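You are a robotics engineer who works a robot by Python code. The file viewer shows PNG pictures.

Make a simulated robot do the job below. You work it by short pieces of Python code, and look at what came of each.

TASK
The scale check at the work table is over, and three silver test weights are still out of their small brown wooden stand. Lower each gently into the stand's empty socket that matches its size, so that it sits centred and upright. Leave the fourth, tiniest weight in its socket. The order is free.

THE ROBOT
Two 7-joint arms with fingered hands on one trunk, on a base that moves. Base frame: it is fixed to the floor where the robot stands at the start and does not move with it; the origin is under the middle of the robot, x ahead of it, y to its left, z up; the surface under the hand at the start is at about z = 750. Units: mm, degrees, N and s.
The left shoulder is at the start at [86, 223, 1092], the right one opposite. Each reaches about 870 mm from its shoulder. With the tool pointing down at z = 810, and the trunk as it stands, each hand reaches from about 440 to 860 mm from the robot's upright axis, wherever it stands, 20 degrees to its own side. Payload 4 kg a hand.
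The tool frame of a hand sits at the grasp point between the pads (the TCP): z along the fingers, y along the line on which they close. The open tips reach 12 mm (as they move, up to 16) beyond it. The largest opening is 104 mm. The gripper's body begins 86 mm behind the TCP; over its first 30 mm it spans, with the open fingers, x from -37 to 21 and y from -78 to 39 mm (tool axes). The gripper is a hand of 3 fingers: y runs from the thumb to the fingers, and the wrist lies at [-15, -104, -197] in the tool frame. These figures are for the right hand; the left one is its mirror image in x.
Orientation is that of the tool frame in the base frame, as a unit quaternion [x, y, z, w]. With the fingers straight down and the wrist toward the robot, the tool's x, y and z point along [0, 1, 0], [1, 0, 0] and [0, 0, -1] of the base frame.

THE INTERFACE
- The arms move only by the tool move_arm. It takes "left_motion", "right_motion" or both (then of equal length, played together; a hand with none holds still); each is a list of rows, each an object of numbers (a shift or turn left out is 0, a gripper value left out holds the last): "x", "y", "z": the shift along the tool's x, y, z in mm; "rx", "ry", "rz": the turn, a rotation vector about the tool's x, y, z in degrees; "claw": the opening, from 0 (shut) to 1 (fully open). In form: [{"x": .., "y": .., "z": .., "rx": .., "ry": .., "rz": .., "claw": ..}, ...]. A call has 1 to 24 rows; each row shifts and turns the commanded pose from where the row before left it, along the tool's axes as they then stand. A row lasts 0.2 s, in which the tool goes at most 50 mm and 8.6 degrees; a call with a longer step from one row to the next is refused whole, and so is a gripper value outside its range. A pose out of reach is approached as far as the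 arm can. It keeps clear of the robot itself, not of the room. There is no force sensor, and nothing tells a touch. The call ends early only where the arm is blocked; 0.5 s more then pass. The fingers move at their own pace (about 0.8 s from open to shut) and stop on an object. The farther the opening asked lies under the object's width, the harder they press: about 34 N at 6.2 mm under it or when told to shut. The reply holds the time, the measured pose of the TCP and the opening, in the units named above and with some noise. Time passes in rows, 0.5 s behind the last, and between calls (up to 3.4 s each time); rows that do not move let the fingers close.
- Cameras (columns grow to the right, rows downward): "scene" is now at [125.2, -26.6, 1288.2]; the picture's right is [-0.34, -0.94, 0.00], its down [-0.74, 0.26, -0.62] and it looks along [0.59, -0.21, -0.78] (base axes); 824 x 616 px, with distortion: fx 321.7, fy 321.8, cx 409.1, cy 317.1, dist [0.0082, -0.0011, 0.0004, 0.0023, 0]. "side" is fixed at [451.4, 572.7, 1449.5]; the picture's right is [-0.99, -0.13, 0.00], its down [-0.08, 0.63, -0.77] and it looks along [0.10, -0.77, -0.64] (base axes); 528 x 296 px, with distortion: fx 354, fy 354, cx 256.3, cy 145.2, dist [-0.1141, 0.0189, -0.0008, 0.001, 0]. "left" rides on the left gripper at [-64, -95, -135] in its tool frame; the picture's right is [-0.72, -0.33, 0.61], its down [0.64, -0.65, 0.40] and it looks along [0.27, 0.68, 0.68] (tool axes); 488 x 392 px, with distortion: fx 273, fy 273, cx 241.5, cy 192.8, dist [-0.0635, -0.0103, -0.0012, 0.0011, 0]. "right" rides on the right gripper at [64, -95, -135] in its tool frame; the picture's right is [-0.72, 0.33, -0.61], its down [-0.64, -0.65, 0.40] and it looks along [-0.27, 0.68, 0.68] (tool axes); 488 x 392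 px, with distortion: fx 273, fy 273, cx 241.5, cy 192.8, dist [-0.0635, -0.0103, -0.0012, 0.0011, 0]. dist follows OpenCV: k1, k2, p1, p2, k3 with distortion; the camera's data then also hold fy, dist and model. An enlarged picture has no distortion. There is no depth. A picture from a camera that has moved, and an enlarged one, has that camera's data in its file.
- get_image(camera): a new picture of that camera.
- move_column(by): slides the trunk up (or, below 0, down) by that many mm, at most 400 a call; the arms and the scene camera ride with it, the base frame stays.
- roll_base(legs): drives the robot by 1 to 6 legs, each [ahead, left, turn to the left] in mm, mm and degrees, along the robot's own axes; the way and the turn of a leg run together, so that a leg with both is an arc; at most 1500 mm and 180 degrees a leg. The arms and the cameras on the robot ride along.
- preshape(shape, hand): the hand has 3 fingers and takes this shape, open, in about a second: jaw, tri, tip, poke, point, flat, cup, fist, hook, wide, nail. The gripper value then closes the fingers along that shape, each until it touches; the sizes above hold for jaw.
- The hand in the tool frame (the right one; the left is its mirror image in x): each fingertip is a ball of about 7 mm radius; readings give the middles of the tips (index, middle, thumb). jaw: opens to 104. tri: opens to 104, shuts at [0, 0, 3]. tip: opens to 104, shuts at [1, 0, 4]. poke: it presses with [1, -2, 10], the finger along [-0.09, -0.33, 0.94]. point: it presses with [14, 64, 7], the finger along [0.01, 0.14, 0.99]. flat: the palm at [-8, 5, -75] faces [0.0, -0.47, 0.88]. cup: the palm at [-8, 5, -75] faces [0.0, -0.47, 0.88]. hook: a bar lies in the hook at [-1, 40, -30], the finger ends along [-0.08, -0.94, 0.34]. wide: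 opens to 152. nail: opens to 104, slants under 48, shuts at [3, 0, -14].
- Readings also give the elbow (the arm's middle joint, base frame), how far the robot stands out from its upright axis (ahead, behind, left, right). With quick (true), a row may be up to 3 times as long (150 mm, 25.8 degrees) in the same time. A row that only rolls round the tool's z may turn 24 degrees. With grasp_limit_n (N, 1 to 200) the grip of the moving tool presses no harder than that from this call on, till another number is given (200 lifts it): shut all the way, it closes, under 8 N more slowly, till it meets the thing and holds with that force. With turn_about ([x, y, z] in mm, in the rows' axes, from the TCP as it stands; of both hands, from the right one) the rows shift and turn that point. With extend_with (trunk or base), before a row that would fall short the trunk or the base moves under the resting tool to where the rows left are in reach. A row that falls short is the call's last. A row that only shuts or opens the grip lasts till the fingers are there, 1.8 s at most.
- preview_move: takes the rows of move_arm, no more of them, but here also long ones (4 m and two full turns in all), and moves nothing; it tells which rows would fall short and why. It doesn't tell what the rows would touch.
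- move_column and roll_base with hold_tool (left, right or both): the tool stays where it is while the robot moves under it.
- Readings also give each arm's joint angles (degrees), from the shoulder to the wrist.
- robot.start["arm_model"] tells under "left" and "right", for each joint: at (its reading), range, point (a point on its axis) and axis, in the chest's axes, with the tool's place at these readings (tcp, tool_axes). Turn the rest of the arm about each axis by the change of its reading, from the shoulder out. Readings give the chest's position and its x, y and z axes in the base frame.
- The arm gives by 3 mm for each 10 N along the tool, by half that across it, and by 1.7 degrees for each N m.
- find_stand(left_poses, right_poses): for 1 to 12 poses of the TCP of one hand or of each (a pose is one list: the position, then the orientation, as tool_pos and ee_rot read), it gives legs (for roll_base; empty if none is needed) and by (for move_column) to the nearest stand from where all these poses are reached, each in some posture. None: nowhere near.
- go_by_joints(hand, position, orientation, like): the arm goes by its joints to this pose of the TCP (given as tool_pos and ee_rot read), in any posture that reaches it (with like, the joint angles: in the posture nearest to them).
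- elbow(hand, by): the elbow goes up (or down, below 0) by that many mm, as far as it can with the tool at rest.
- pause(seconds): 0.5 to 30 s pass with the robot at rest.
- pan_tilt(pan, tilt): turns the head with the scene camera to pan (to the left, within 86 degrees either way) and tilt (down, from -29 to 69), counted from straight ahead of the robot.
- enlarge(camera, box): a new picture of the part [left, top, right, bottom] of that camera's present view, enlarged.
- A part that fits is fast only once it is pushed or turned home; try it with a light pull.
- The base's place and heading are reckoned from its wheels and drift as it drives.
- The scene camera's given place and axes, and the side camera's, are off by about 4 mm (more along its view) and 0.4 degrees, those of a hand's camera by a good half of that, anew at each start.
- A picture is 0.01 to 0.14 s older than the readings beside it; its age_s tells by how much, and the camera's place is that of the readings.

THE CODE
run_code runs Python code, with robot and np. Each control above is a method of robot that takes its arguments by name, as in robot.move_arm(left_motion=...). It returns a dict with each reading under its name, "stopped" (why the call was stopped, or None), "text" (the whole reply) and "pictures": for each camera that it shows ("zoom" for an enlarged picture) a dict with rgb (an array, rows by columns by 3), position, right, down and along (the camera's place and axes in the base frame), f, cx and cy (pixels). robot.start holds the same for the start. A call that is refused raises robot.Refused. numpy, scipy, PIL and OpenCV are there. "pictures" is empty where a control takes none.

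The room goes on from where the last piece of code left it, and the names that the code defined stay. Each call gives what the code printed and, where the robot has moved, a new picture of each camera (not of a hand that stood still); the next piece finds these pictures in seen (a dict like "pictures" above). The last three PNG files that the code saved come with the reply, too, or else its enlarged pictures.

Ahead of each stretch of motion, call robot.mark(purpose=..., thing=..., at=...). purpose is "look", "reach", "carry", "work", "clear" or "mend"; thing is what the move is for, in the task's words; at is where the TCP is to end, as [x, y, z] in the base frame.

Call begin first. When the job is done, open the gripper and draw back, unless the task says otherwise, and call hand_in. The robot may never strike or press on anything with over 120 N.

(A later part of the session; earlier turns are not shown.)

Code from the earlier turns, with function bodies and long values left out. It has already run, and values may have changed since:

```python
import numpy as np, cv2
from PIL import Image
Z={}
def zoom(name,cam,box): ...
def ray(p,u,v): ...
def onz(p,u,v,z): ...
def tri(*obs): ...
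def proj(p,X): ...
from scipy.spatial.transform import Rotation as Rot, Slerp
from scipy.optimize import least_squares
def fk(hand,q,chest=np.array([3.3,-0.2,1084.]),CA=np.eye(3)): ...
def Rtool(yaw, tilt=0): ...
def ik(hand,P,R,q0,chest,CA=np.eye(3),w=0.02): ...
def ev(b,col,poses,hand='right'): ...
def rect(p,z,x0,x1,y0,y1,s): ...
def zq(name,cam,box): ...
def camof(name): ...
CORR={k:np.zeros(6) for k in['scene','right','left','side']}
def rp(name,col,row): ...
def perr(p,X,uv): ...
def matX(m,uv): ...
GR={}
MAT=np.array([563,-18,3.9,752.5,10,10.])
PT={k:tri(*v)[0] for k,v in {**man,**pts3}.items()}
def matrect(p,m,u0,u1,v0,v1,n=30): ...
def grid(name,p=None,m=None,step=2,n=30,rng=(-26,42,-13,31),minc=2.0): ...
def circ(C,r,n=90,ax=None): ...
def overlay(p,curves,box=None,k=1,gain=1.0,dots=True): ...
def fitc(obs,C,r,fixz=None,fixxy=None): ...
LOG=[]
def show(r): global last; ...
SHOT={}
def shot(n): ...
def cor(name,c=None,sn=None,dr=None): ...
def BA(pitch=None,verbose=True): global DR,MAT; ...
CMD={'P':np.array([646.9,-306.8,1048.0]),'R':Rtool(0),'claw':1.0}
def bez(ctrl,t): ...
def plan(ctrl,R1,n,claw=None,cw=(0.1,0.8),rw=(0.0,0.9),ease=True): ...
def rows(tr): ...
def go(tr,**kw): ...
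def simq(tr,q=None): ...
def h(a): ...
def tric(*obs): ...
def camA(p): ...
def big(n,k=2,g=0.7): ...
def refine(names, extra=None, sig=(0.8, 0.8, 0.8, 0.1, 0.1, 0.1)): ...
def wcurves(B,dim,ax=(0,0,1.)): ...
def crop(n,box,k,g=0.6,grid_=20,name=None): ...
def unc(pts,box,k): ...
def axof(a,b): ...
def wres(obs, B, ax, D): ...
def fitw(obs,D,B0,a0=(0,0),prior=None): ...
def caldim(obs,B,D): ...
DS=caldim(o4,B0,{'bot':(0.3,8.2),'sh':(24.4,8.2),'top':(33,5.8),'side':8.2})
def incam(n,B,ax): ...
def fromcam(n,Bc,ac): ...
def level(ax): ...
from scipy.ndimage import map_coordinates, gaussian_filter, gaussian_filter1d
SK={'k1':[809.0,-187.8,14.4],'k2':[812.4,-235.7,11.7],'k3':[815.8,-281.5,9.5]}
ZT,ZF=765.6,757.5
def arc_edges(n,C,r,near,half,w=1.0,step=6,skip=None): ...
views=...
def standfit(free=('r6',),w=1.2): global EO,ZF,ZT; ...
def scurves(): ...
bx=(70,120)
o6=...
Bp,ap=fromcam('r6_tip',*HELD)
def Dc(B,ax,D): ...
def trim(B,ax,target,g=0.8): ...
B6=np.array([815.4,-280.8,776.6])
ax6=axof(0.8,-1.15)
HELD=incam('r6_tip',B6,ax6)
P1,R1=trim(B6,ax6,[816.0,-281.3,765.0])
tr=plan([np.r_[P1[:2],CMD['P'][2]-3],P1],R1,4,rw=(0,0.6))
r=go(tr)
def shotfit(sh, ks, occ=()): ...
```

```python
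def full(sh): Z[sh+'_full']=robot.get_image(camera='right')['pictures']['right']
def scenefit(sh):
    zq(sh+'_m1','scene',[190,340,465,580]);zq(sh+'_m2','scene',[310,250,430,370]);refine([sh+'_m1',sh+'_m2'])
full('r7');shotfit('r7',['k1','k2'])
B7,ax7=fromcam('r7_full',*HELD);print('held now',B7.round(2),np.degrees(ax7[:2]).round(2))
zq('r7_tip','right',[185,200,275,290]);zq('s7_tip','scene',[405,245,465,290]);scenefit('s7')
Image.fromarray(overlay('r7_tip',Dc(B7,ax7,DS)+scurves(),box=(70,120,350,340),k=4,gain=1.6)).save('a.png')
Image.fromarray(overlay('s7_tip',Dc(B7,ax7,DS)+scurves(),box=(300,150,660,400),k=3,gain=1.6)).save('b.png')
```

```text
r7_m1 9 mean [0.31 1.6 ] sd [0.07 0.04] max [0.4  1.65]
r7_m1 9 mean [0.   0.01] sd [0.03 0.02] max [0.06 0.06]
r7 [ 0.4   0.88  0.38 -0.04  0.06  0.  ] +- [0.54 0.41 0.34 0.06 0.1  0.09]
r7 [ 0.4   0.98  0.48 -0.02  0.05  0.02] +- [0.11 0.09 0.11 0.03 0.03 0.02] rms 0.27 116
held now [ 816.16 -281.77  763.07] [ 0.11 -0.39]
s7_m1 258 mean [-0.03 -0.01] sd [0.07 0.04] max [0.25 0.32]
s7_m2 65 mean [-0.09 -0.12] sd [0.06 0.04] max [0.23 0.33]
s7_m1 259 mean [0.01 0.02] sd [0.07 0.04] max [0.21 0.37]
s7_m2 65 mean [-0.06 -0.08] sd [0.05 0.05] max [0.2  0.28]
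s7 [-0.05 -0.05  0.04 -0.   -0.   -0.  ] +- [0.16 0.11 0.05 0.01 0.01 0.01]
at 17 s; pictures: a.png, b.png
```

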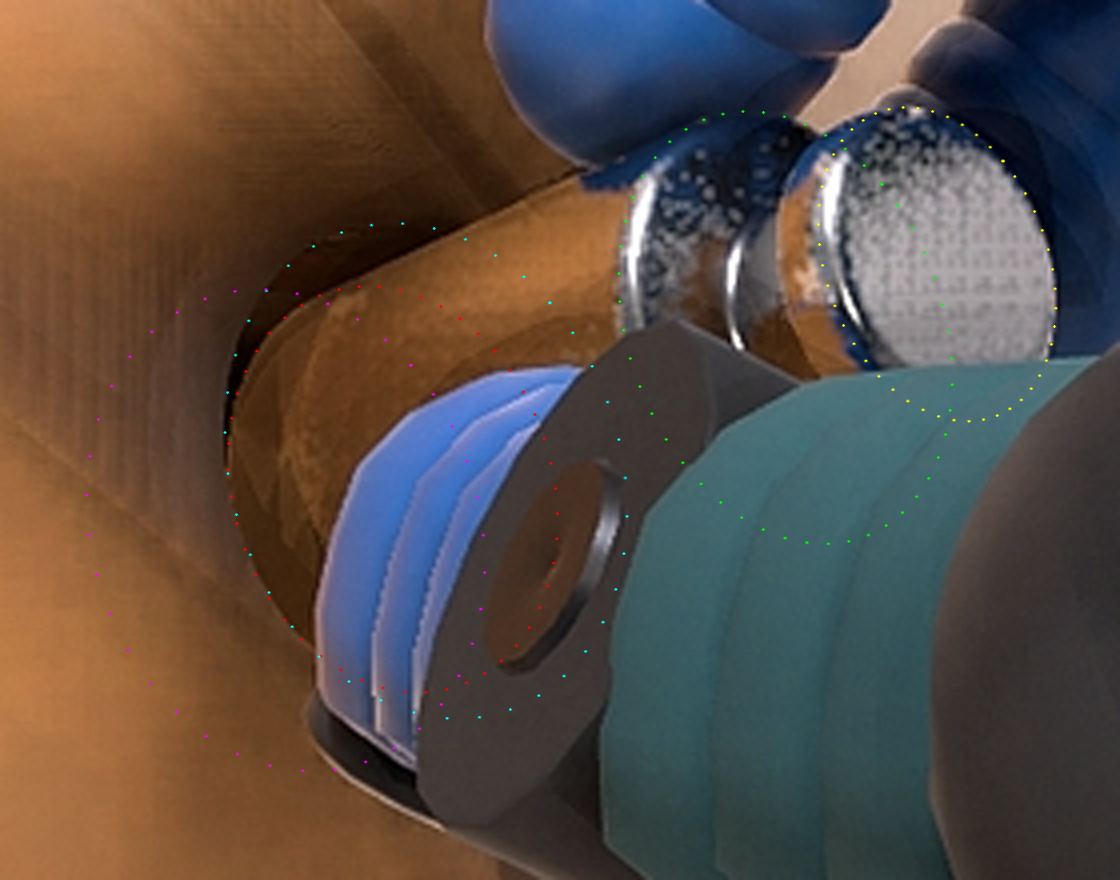

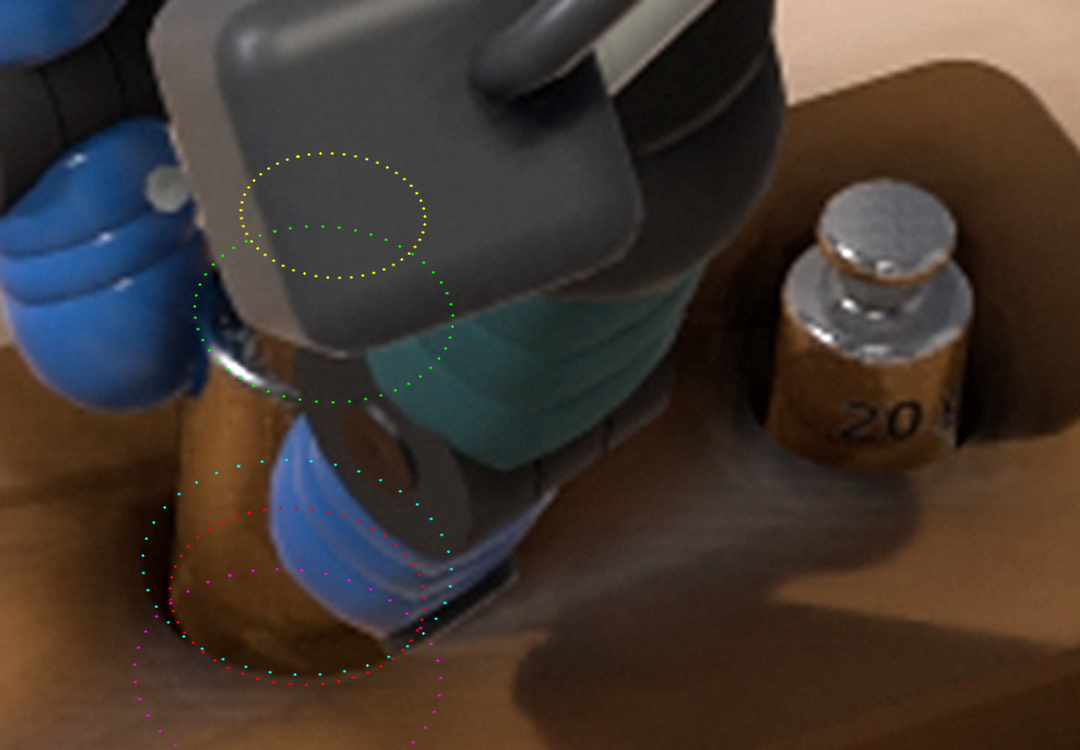

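```python
P1=CMD['P']+[-0.15,0.25,-6.2]
r=go(plan([P1],CMD['R'],4))
full('r8');shotfit('r8',['k1','k2'])
B8,ax8=fromcam('r8_full',*HELD);print('held now',B8.round(2),np.degrees(ax8[:2]).round(2))
zq('r8_tip','right',[185,200,275,290])
Image.fromarray(overlay('r8_tip',Dc(B8,ax8,DS)+scurves(),box=(70,120,350,340),k=4,gain=1.6)).save('a.png')
```

```text
stopped None
clock 17.9
right_tool_pos [812.1, -280.2, 781.7]
right_ee_rot [0.641, 0.767, -0.001, 0.035]
right_opening 10.2
right_fingertips [[6.4, 11.8, 4.2], [-11.2, 12.7, 2.9], [0.1, -11.7, 3.2]]
right_joint angles [33.1, 40.5, -24.1, 77.0, 39.6, -56.4, 9.7]
right_elbow [385.5, -384.1, 967.7]
robot x, y, heading [117.0, 20.4, -0.0]
chest position [124.2, 18.0, 1154.7]
cmd [ 812.5  -279.87  780.58]
r8_m1 9 mean [-0.44 -0.26] sd [0.15 0.06] max [0.69 0.34]
r8_m1 9 mean [ 0. -0.] sd [0.04 0.03] max [0.07 0.06]
r8 [ 0.12  0.   -0.07  0.05  0.03 -0.01] +- [0.47 0.37 0.33 0.06 0.08 0.08]
r8 [ 0.57 -0.06 -0.06  0.07 -0.01 -0.1 ] +- [0.1  0.09 0.11 0.03 0.03 0.02] rms 0.32 116
held now [ 815.27 -282.05  756.54] [ 0.1 -0.4]
at 18 s; pictures: scene, right, side, a.png
```

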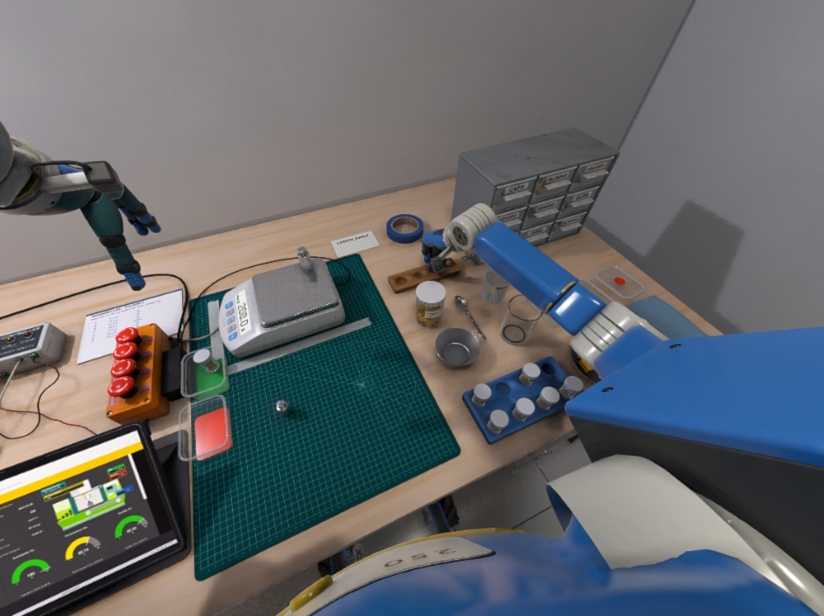

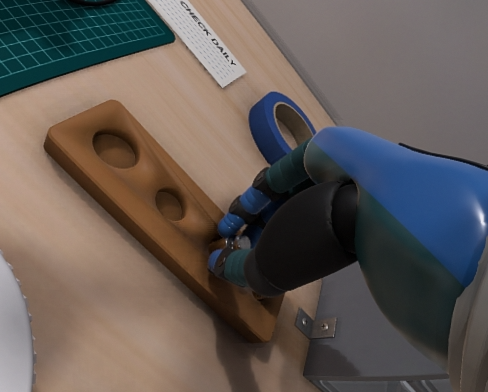

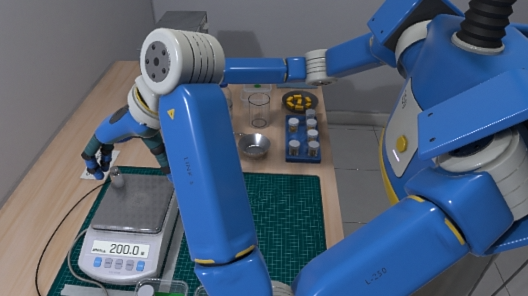

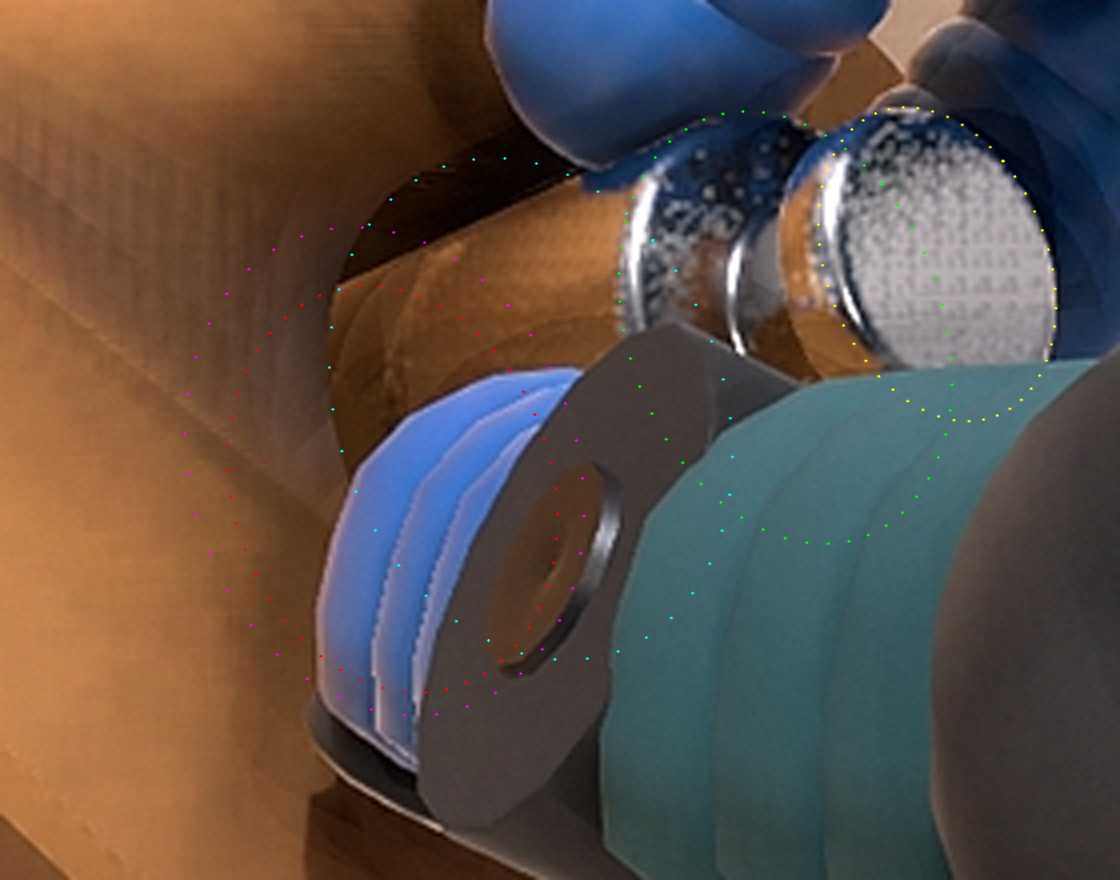

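```python
robot.mark(purpose='clear',thing='small test weight',at=[812,-280,826])
P0,Rr=CMD['P'].copy(),CMD['R'].copy()
tr=[(P0,Rr,0.2),(P0,Rr,0.3)]+[(P0+[0,0,dz],Rr,None) for dz in(5,16,31,45)]
r=go(tr)
full('r9');shotfit('r9',['k1','k2'])
zq('r9_tip','right',[160,220,250,310]);zq('s9_tip','scene',[405,245,465,290]);scenefit('s9')
Bk=np.array([SK['k3'][0],SK['k3'][1],ZF]);up=np.array([0,0,1.])
Image.fromarray(overlay('r9_tip',Dc(Bk,up,DS)+scurves(),k=2,gain=1.6)).save('a.png')
Image.fromarray(overlay('s9_tip',Dc(Bk,up,DS)+scurves(),box=(300,150,660,400),k=3,gain=1.6)).save('b.png')
```

```text
stopped None
clock 20.8
right_tool_pos [810.3, -278.8, 828.4]
right_ee_rot [0.641, 0.767, -0.001, 0.035]
right_opening 30.0
right_fingertips [[5.0, 22.8, 3.7], [-11.1, 23.4, 3.3], [0.3, -23.2, 2.7]]
right_joint angles [34.6, 43.0, -22.4, 82.0, 41.1, -62.2, 11.2]
right_elbow [390.2, -393.6, 981.6]
robot x, y, heading [117.0, 20.4, -0.0]
chest position [124.1, 18.0, 1154.7]
cmd [ 812.5  -279.87  825.58]
r9_m1 14 mean [-0.49 -1.23] sd [0.14 0.1 ] max [0.68 1.38]
r9_m1 15 mean [-0.  0.] sd [0.04 0.02] max [0.07 0.06]
r9 [-0.15 -0.64 -0.76 -0.01 -0.01  0.03] +- [0.38 0.27 0.36 0.05 0.07 0.06]
r9 [-0.01 -0.65 -0.71 -0.02 -0.04  0.04] +- [0.14 0.1  0.12 0.02 0.04 0.02] rms 0.28 128
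s9_m1 261 mean [-0.    0.03] sd [0.07 0.04] max [0.23 0.39]
s9_m2 65 mean [-0.07 -0.07] sd [0.06 0.05] max [0.23 0.28]
s9_m1 259 mean [0.01 0.02] sd [0.07 0.04] max [0.23 0.38]
s9_m2 65 mean [-0.06 -0.08] sd [0.05 0.05] max [0.21 0.29]
s9 [-0.   -0.04  0.02 -0.   -0.   -0.  ] +- [0.16 0.11 0.05 0.01 0.01 0.01]
at 21 s; pictures: scene, right, side, a.png, b.png
```

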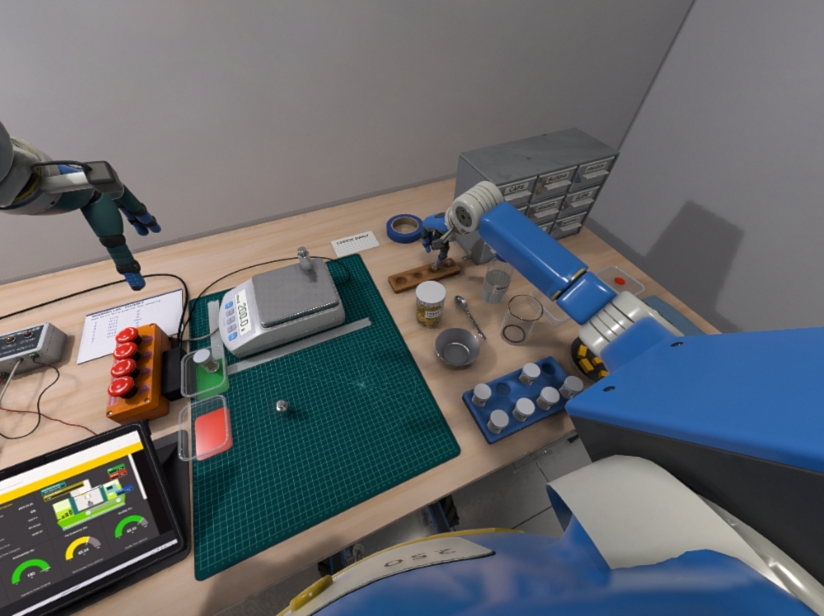

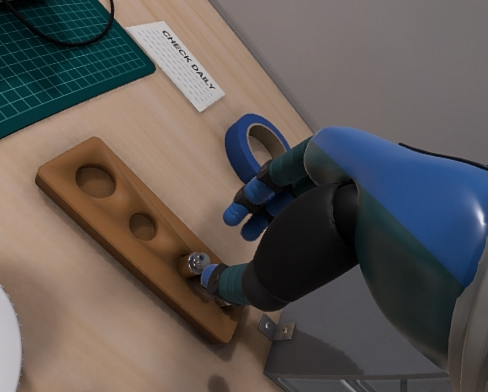

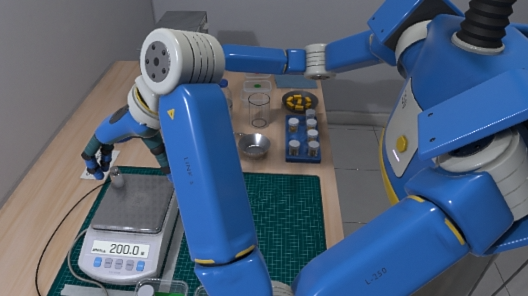

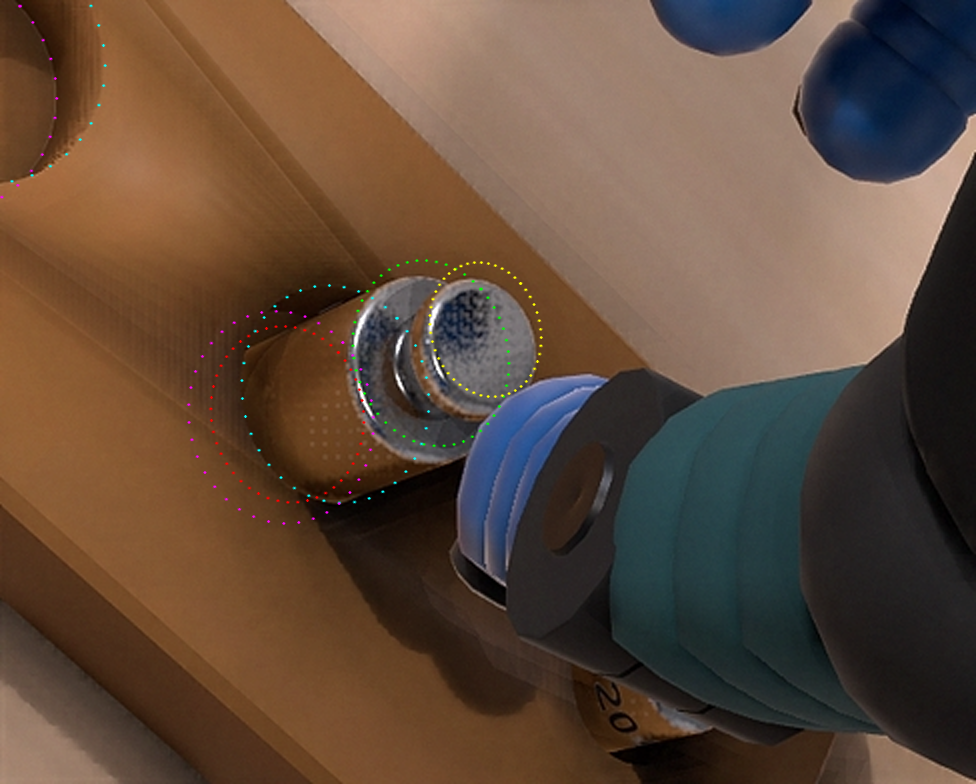

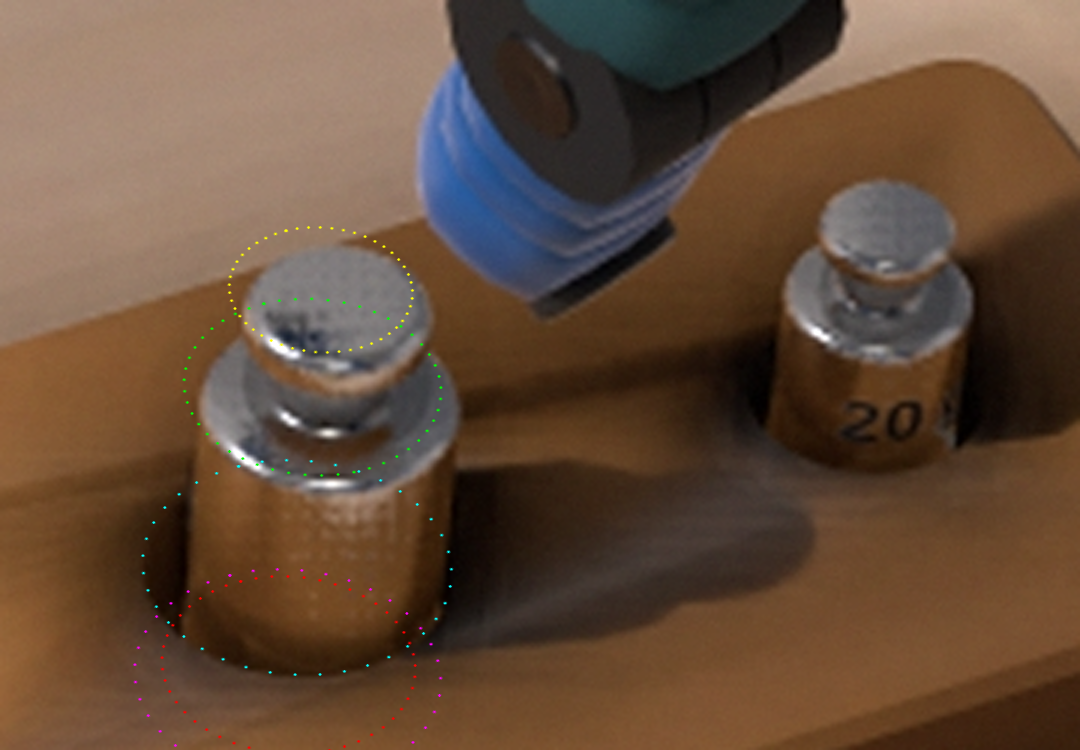

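```python
crop('r9_tip',(100,110,310,270),5,g=0.7)
o9s={'s9_tip':{'top':unc([(243,308),(268,266),(335,246),(400,262),(430,310),(405,356),(335,374),(270,355)],(300,150),3),
'sh':unc([(199,405),(222,457),(275,487),(330,494),(400,480),(447,445),(459,405),(215,365),(440,360)],(300,150),3),
'side':unc([(194,470),(188,540),(181,620),(455,470),(450,540),(445,600)],(300,150),3)}}
fitw(o9s,DS,Bk,prior=lambda B,ax:[(B[2]-ZF)/0.05])
```

```text
B [ 814.57 -282.37  757.15] tilt x,y [-1.21  1.13] +- [0.57 0.3  0.05 0.96 0.55] rms 0.067
at 21 s; pictures: r9_tipc.png
```

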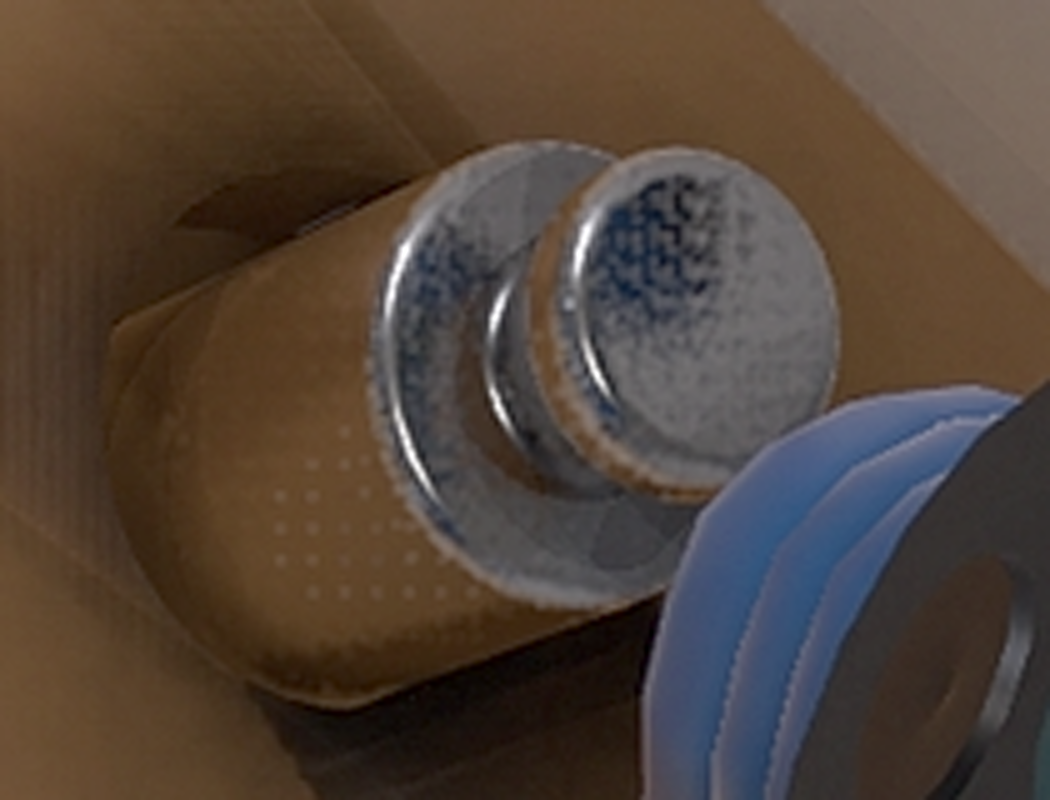

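```python
bx=(100,110)
o9={'r9_tip':{'top':unc([(680,146),(760,175),(820,245),(840,330),(830,400),(560,290),(575,375),(620,445),(690,486),(590,195)],bx,5),
'sh':unc([(545,140),(470,157),(410,210),(373,300),(370,390),(400,485),(470,570),(560,606),(630,602)],bx,5),
'side':unc([(130,317),(220,272),(320,222),(410,180),(360,703),(450,670),(550,635)],bx,5)},**o9s}
fitw(o9,DS,Bk)
B9,ax9=fitw(o9,DS,Bk,prior=lambda B,ax:[ax[0]/0.001,ax[1]/0.001])
print(B9-Bk)
B9,ax9=fitw(o9,DS,Bk,prior=lambda B,ax:[(B[2]-ZF)/0.1,ax[0]/0.001,ax[1]/0.001])
print(B9-Bk)
```

```text
B [ 815.43 -282.51  756.02] tilt x,y [-0.56  0.24] +- [0.36 0.18 0.28 0.56 0.29] rms 0.086
B [ 815.13 -282.37  756.  ] tilt x,y [-0.01  0.  ] +- [0.2  0.1  0.29 0.06 0.05] rms 0.087
[-0.8515064  -0.89657798 -1.14766654]
B [ 814.55 -282.09  756.87] tilt x,y [-0.01 -0.  ] +- [0.2  0.1  0.28 0.06 0.05] rms 0.112
[-1.44013484 -0.61317213 -0.28020773]
at 21 s; pictures: none, as the robot has not moved
```

```python
# tool frame tied to the calibrated hand camera
Amt=Rot.from_matrix([Rot.from_quat(rr['right_ee_rot']).as_matrix().T@camA(Z[n]) for rr,n in zip([robot.start]+LOG[1:9],['r_stand','r2_stand','r3_tip','r4_tip','r5_tip','r6_tip','r7_full','r8_full','r9_full'])]).mean().as_matrix()
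Pmt=np.mean([Rot.from_quat(rr['right_ee_rot']).as_matrix().T@(Z[n]['position']-rr['right_tool_pos']) for rr,n in zip([robot.start]+LOG[1:9],['r_stand','r2_stand','r3_tip','r4_tip','r5_tip','r6_tip','r7_full','r8_full','r9_full'])],0)
c=CORR['right'];Pm=Pmt+Amt@c[:3];Amc=Amt@Rot.from_rotvec(np.radians(c[3:])).as_matrix();print(Pmt,Pm)
def tool(n):
    p=cor(n);R=camA(p)@Amc.T;return p['position']-R@Pm,R
for rr,n in zip(LOG[2:9],['r3_tip','r4_tip','r5_tip','r6_tip','r7_full','r8_full','r9_full']):
    P,R=tool(n);print(n,'true-cmd',(P-rr['cmd']['P']).round(2),np.degrees(Rot.from_matrix(R@rr['cmd']['R'].T).as_rotvec()).round(2))
Bh=Pm+Amc@HELD[0];ah=Amc@HELD[1];print('held in tool',Bh.round(2),ah.round(3),'at z=3.5',(Bh+ah*(3.5-Bh[2])/ah[2]).round(2))
P,R=tool('r5_tip');print('before',(R.T@(np.array([485.0,-25,753])-P)).round(2))
print(fitc({'s_mid':[(395,445),(420,459),(455,464),(500,452),(535,424),(553,385)]},np.array([554,135,753.8]),11,fixz=753.8),PT['mid'])
Rg=Rtool(45);Wm=np.array([554.6,135.5,753.0])
Pg=Wm-Rg@np.array([-2.8,1.5,0])+[0,0,70]-np.array([0.5,1.5,0])
P0=CMD['P']
tr=plan([P0+[-10,15,90],[640,0,930],Pg+[0,0,90],Pg],Rg,18,claw=0.38)
simq(tr);print(robot.preview_move(right_motion=rows(tr))['text'])
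```

```text
[  64.54927756  -94.54838674 -135.13946666] [  63.71713837  -92.98277579 -136.48650303]
r3_tip true-cmd [0.97 1.66 1.02] [ 0.01 -0.18 -0.27]
r4_tip true-cmd [0.96 0.32 1.36] [-0.   -0.14 -0.26]
r5_tip true-cmd [ 0.92 -0.33  1.68] [ 0.02 -0.19 -0.27]
r6_tip true-cmd [0.03 0.68 3.24] [0.02 0.1  0.23]
r7_full true-cmd [0.13 0.2  1.3 ] [0.17 0.05 0.18]
r8_full true-cmd [-0.61 -0.33  0.97] [0.18 0.04 0.18]
r9_full true-cmd [-2.08  0.6   2.13] [0.16 0.   0.16]
held in tool [-1.09  1.91 25.21] [-0.06   0.044 -0.997] at z=3.5 [-2.39  2.87  3.5 ]
before [-0.68  1.74 23.58]
(array([553.66, 135.16, 753.8 ]), np.float64(10.36), np.float64(0.18)) [554.93255579 135.49961903 794.27523444]
[ 811. -278.  834.] e0.0 [ 35.  43. -23.  81.  41. -63.  11.] elb [ 395. -393.  984.] wr [ 701. -302. 1027.]
[ 806. -270.  848.] e0.0 [ 36.  43. -22.  84.  42. -65.  11.] elb [ 396. -395.  987.] wr [ 697. -297. 1041.]
[ 796. -254.  862.] e0.0 [ 36.  44. -22.  88.  43. -67.  12.] elb [ 395. -397.  989.] wr [ 689. -285. 1056.]
[ 783. -232.  875.] e0.0 [ 36.  44. -23.  92.  43. -70.  13.] elb [ 394. -398.  989.] wr [ 677. -267. 1069.]
[ 766. -205.  886.] e0.0 [ 36.  44. -23.  97.  44. -73.  15.] elb [ 395. -397.  988.] wr [ 663. -245. 1080.]
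[ 746. -174.  895.] e0.0 [ 36.  43. -24. 102.  44. -76.  17.] elb [ 397. -393.  985.] wr [ 646. -219. 1090.]
[ 725. -140.  902.] e0.0 [ 36.  42. -26. 106.  43. -78.  19.] elb [ 400. -385.  982.] wr [ 629. -191. 1097.]
[ 703. -104.  906.] e0.0 [ 37.  40. -28. 110.  43. -81.  21.] elb [ 405. -375.  977.] wr [ 611. -161. 1102.]
[679. -67. 909.] e0.0 [ 38.  37. -31. 114.  41. -83.  23.] elb [ 412. -361.  972.] wr [ 592. -130. 1105.]
[656. -30. 909.] e0.0 [ 39.  34. -34. 116.  40. -85.  25.] elb [ 419. -343.  966.] wr [ 574.  -98. 1105.]
[634.   6. 907.] e0.0 [ 40.  30. -37. 118.  38. -87.  27.] elb [ 426. -324.  961.] wr [ 556.  -66. 1103.]
[612.  40. 902.] e0.0 [ 41.  27. -41. 118.  36. -88.  29.] elb [ 430. -303.  955.] wr [ 538.  -36. 1098.]
[592.  71. 894.] e0.0 [ 41.  23. -45. 118.  34. -88.  30.] elb [ 433. -282.  948.] wr [ 522.   -8. 1091.]
[575.  98. 882.] e0.0 [ 41.  20. -48. 117.  31. -88.  31.] elb [ 432. -264.  942.] wr [ 509.   16. 1079.]
[562. 119. 866.] e0.0 [ 41.  18. -51. 116.  28. -86.  32.] elb [ 428. -251.  935.] wr [ 498.   35. 1063.]
[554. 130. 848.] e0.0 [ 40.  16. -54. 114.  26. -84.  32.] elb [ 422. -245.  928.] wr [ 491.   46. 1045.]
[551. 134. 832.] e0.0 [ 39.  16. -55. 113.  25. -82.  32.] elb [ 416. -245.  922.] wr [ 488.   50. 1029.]
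[551. 135. 823.] e0.0 [ 38.  16. -56. 112.  24. -81.  32.] elb [ 413. -246.  920.] wr [ 488.   50. 1020.]
every row is in reach
right fingertips at the last pose, as now bent (base frame): [[562.0, 156.0, 820.0], [574.0, 144.0, 820.0], [534.0, 119.0, 821.0]]
at 21 s; pictures: scene, side
```

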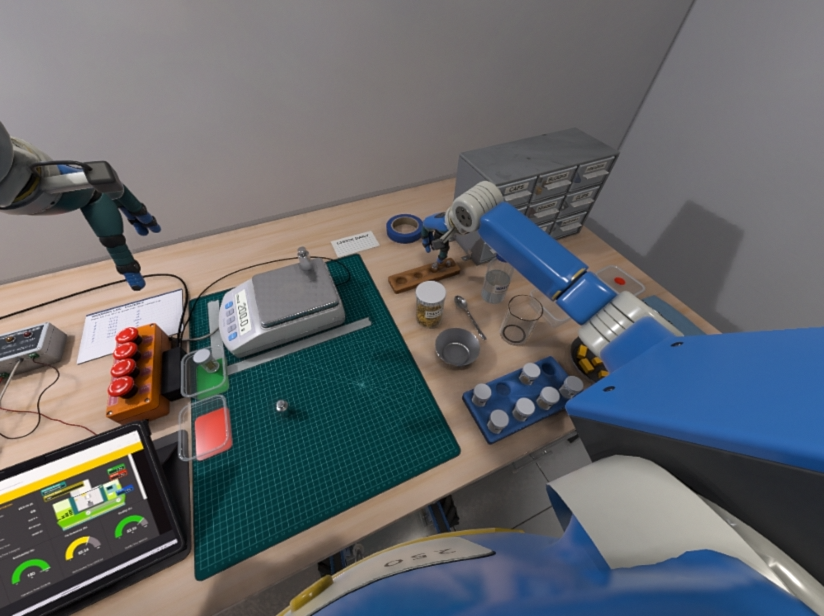

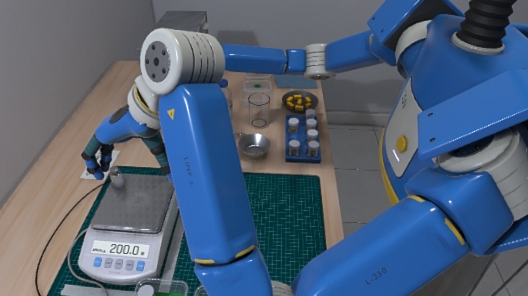

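```python
Pg=Wm-Rg@np.array([-2.4,2.6,0])+[0,0,68]-np.array([0.5,0.5,0])
robot.mark(purpose='reach',thing='middle test weight',at=[550.5,135,780])
r=go(plan([P0+[-10,15,90],[640,0,930],Pg+[0,0,90],Pg],Rg,18,claw=0.38))
def matfit(sh):
    zq(sh+'_m1','right',[0,0,260,210]);zq(sh+'_m2','right',[0,180,260,392]);return refine([sh+'_m1',sh+'_m2'])
full('r10');matfit('r10')
P,R=tool('r10_full');print('true-cmd',(P-CMD['P']).round(2),'weight in tool',(R.T@(Wm-P)).round(2))
zq('r10_tip','right',[160,210,250,300]);big('r10_tip')
```

```text
stopped None
clock 25.6
right_tool_pos [551.4, 132.8, 821.9]
right_ee_rot [0.383, 0.924, 0.001, -0.002]
right_opening 37.6
right_fingertips [[6.0, 26.1, 4.2], [-10.8, 25.7, 3.8], [-0.2, -26.4, 3.5]]
right_joint angles [37.5, 16.1, -55.8, 112.9, 23.7, -81.2, 32.2]
right_elbow [409.4, -246.0, 917.7]
robot x, y, heading [117.0, 20.4, -0.0]
chest position [123.0, 19.8, 1154.0]
cmd [550.56 134.86 821.  ]
r10_m1 18 mean [-1.5 -0.3] sd [0.1  0.05] max [1.65 0.41]
r10_m2 44 mean [-1.53 -0.36] sd [0.11 0.11] max [1.73 0.64]
r10_m1 19 mean [-0.   -0.06] sd [0.06 0.03] max [0.11 0.11]
r10_m2 42 mean [-0.    0.03] sd [0.07 0.04] max [0.13 0.12]
r10 [ 0.91 -0.14  1.47  0.05 -0.02  0.01] +- [0.19 0.19 0.08 0.04 0.05 0.03]
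true-cmd [ 1.3  -1.24  1.04] weight in tool [-0.99  3.25 69.04]
at 26 s; pictures: scene, right, side, r10_tip.png
```

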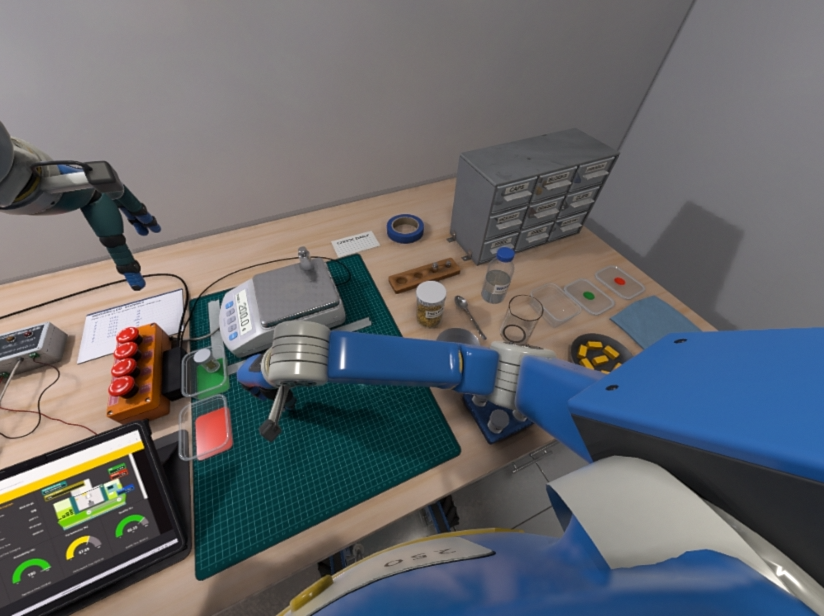

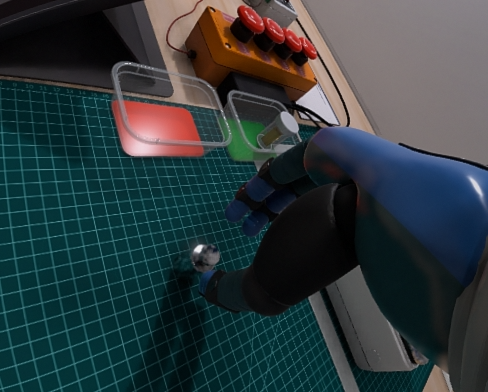

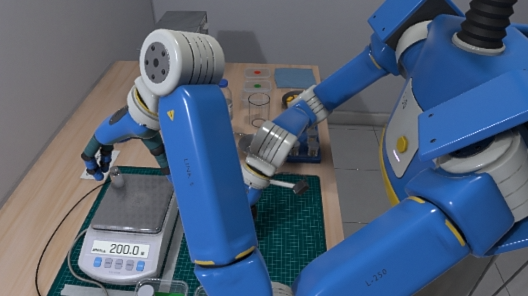

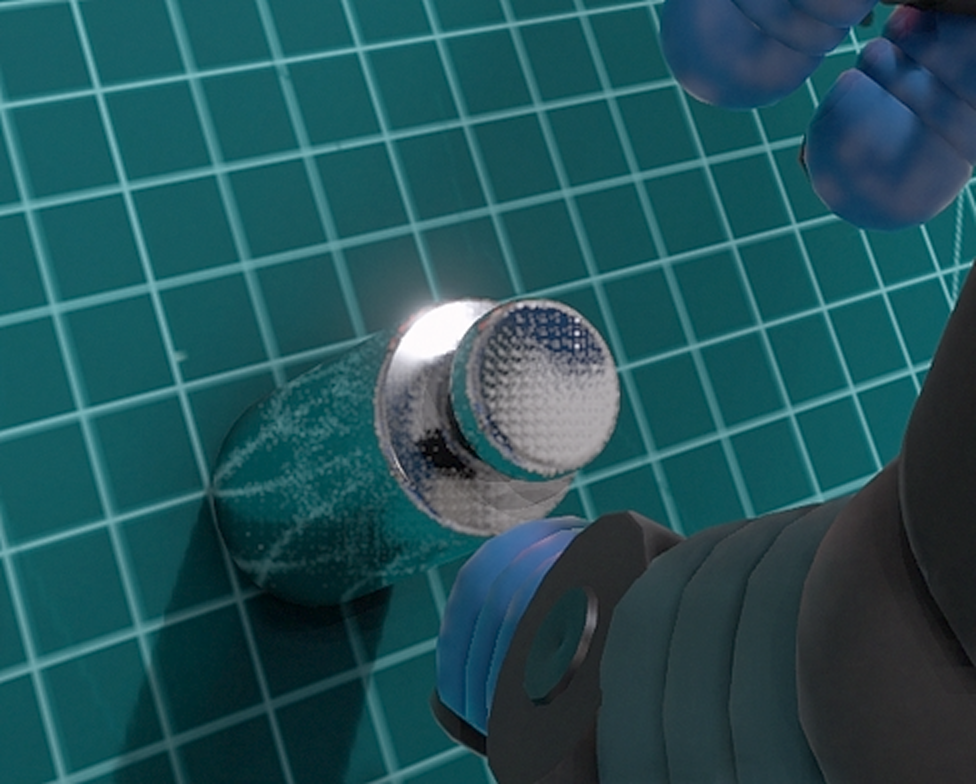

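```python
o10={'r10_tip':{'bot':unc([(250,403),(222,445),(212,495),(224,545),(258,588),(305,607),(340,602)],(0,0),2),'side':unc([(290,380),(340,353),(385,330),(400,582),(450,561)],(0,0),2),
'sh':unc([(398,328),(378,375),(374,420),(388,468),(425,512),(470,535),(530,528),(560,500),(470,298)],(0,0),2),
'top':unc([(535,299),(580,315),(610,350),(621,400),(610,445),(580,471),(550,476),(510,461),(480,425),(466,380),(475,335),(500,308)],(0,0),2)},
's_mid':{'bot':[(395,445),(420,459),(455,464),(500,452),(535,424),(553,385)],'sh':[(289,277),(300,306),(330,324),(370,324),(420,304),(455,268),(465,232),(450,200),(420,188)],'top':[(282,220),(300,182),(355,157),(392,168),(412,200),(390,238),(330,260),(293,248)]},
'l_mid':{'sh':[(172,172),(190,143),(222,131),(260,145),(285,185),(275,215),(240,231),(200,218)],'top':[(177,168),(190,144),(215,136),(245,150),(259,178),(250,200),(222,207),(192,195)]}}
def caldim(obs,B,D):
    ks=[k for k in D if k!='side']
    def mk(x): return {**{k:(x[2*i],x[2*i+1]) for i,k in enumerate(ks)},'side':x[-3]}
    x0=np.r_[np.concatenate([D[k] for k in ks]),D['side'],B[:2]]
    s=least_squares(lambda x:np.r_[wres(obs,np.r_[x[-2:],B[2]],np.array([0,0,1.]),mk(x))/0.1,(x-x0)/np.r_[[1.]*(len(x)-2),1,1]],x0,loss='soft_l1')
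    D=mk(s.x);print({k:np.round(v,2).tolist() for k,v in D.items()},s.x[-2:].round(2),'rms',np.sqrt(np.mean(s.fun**2))*.1);return D,np.r_[s.x[-2:],B[2]]
DM,Wm=caldim(o10,Wm,{'bot':(0.5,10.4),'sh':(31.5,10.4),'top':(41.5,7.3),'side':10.4})
fitw({'r10_tip':o10['r10_tip']},DM,Wm)
P,R=tool('r10_full');print('weight in tool',(R.T@(Wm-P)).round(2))
Image.fromarray(overlay('r10_tip',Dc(Wm,up,DM),box=(80,120,340,330),k=4,gain=1.5)).save('a.png')
Image.fromarray(overlay('d_mat',Dc(Wm,up,DM),box=(160,190,240,275),k=8,gain=1.5)).save('b.png')
```

```text
{'bot': [-0.46, 10.37], 'sh': [31.19, 10.38], 'top': [41.67, 7.49], 'side': 10.58} [555.06 135.6 ] rms 0.20476379777433712
B [554.81 135.6  753.82] tilt x,y [-0.16 -0.24] +- [0.24 0.07 0.46 0.18 0.11] rms 0.096
weight in tool [-1.24  3.64 69.04]
at 26 s; pictures: a.png, b.png
```

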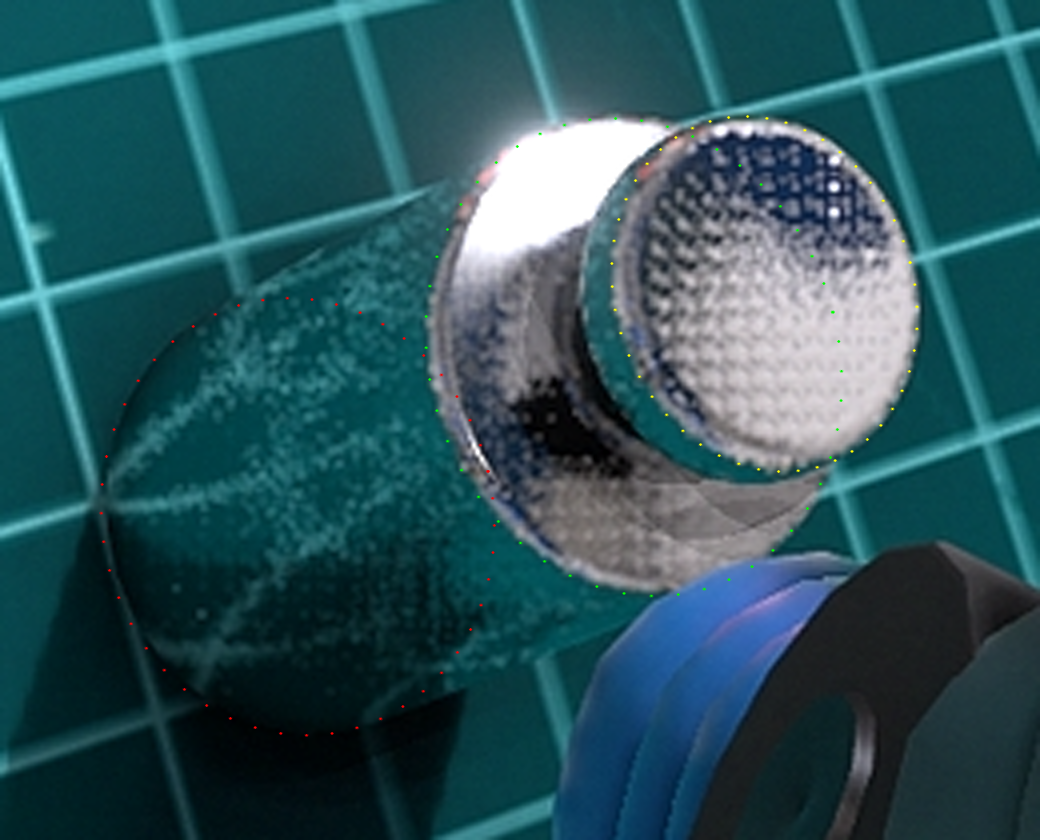

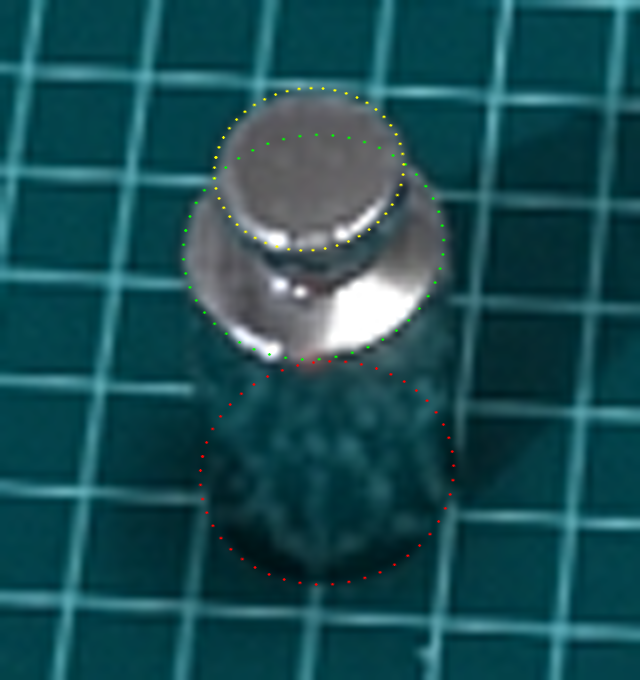

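```python
P1=CMD['P']+Rg@np.array([0.5,0.4,41.2])
r=go(plan([np.r_[P1[:2],CMD['P'][2]-10],P1],Rg,5,claw=0.29,cw=(0.2,1.0)))
full('r11');matfit('r11')
P,R=tool('r11_full');print('true-cmd',(P-CMD['P']).round(2),'weight in tool',(R.T@(np.array([554.9,135.6,753])-P)).round(2))
zq('r11_tip','right',[180,200,270,290]);Image.fromarray(overlay('r11_tip',Dc(Wm,up,DM),k=2,gain=1.5)).save('a.png')
```

```text
stopped None
clock 27.1
right_tool_pos [548.7, 135.8, 780.7]
right_ee_rot [0.383, 0.924, 0.001, -0.002]
right_opening 30.3
right_fingertips [[6.0, 20.9, 4.1], [-11.6, 21.9, 4.8], [-0.2, -22.0, 3.0]]
right_joint angles [34.4, 16.3, -58.6, 109.0, 20.4, -75.3, 31.6]
right_elbow [397.1, -252.0, 907.8]
robot x, y, heading [117.0, 20.4, -0.0]
chest position [122.9, 19.8, 1154.0]
cmd [550.49 135.49 779.8 ]
r11_m1 24 mean [-0.93 -0.82] sd [0.2  0.13] max [1.24 1.  ]
r11_m2 20 mean [-0.74 -0.97] sd [0.16 0.15] max [1.02 1.2 ]
r11_m1 25 mean [-0.   -0.03] sd [0.06 0.04] max [0.13 0.11]
r11_m2 20 mean [0.   0.03] sd [0.06 0.03] max [0.09 0.12]
r11 [ 0.15 -0.49  1.29  0.03  0.    0.18] +- [0.15 0.22 0.09 0.05 0.04 0.04]
true-cmd [-0.2  -0.4  -0.23] weight in tool [-3.04  3.6  26.55]
at 27 s; pictures: scene, right, side, a.png
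```

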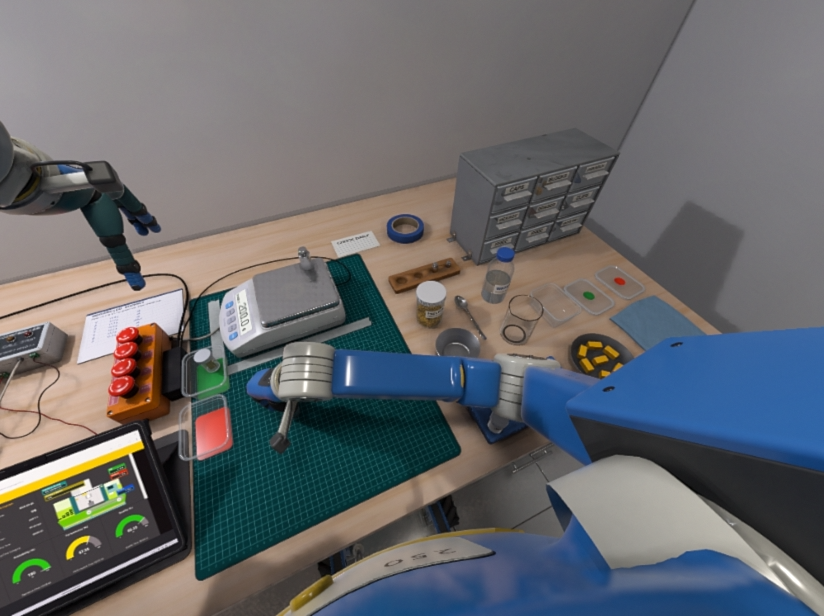

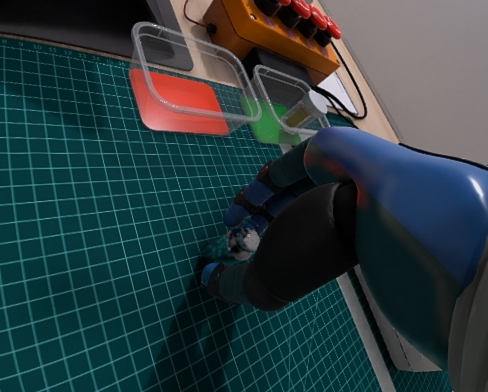

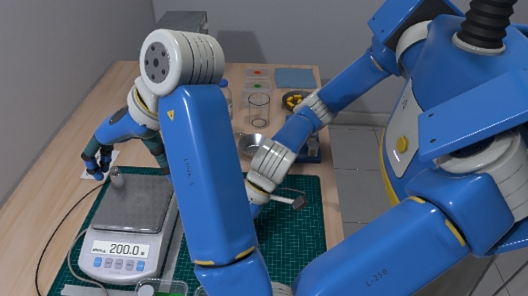

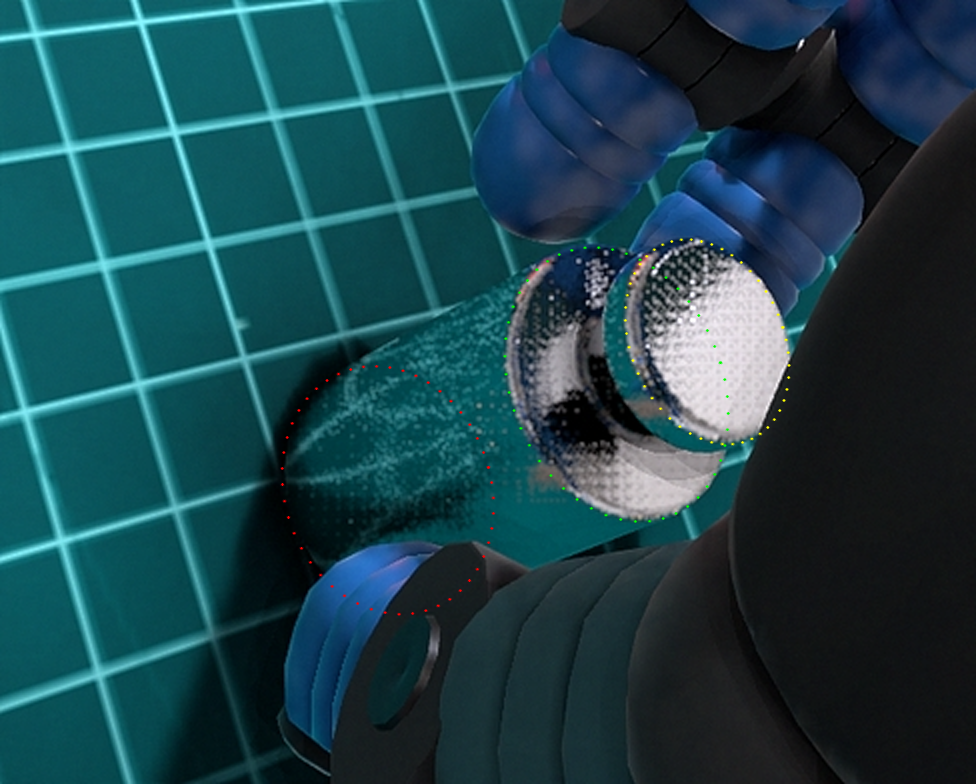

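```python
P1=CMD['P']+Rg@np.array([-0.6,1.3,0])
r=go([(P1,Rg,0.26),(P1,Rg,0.22),(P1,Rg,0.0),(P1,Rg,None)],grasp_limit_n=7)
full('r12');matfit('r12')
P,R=tool('r12_full');print('true-cmd',(P-CMD['P']).round(2),'weight in tool',(R.T@(np.array([554.9,135.6,753])-P)).round(2))
zq('r12_tip','right',[180,200,270,290]);Image.fromarray(overlay('r12_tip',Dc(Wm,up,DM),box=(130,100,410,320),k=4,gain=1.5)).save('a.png')
```

```text
stopped None
clock 29.0
right_tool_pos [549.3, 136.5, 780.1]
right_ee_rot [0.383, 0.924, 0.001, -0.002]
right_opening 14.3
right_fingertips [[6.1, 12.7, 4.1], [-10.4, 14.4, 4.1], [-0.4, -15.0, 2.7]]
right_joint angles [34.5, 16.1, -58.6, 108.8, 20.5, -75.3, 31.6]
right_elbow [394.1, -247.2, 909.6]
robot x, y, heading [117.0, 20.4, -0.0]
chest position [122.7, 19.8, 1154.0]
cmd [551.84 135.99 779.8 ]
r12_m1 22 mean [-0.7  1.5] sd [0.08 0.13] max [0.83 1.76]
r12_m2 24 mean [-0.52  1.51] sd [0.09 0.08] max [0.67 1.72]
r12_m1 24 mean [-0.   -0.03] sd [0.06 0.04] max [0.13 0.1 ]
r12_m2 26 mean [0.01 0.03] sd [0.05 0.05] max [0.1  0.18]
r12 [ 0.85  1.35  0.06 -0.04  0.03  0.11] +- [0.15 0.19 0.07 0.05 0.04 0.03]
true-cmd [-0.88  0.25  0.55] weight in tool [-3.4   2.33 27.34]
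at 29 s; pictures: scene, right, side, a.png
```

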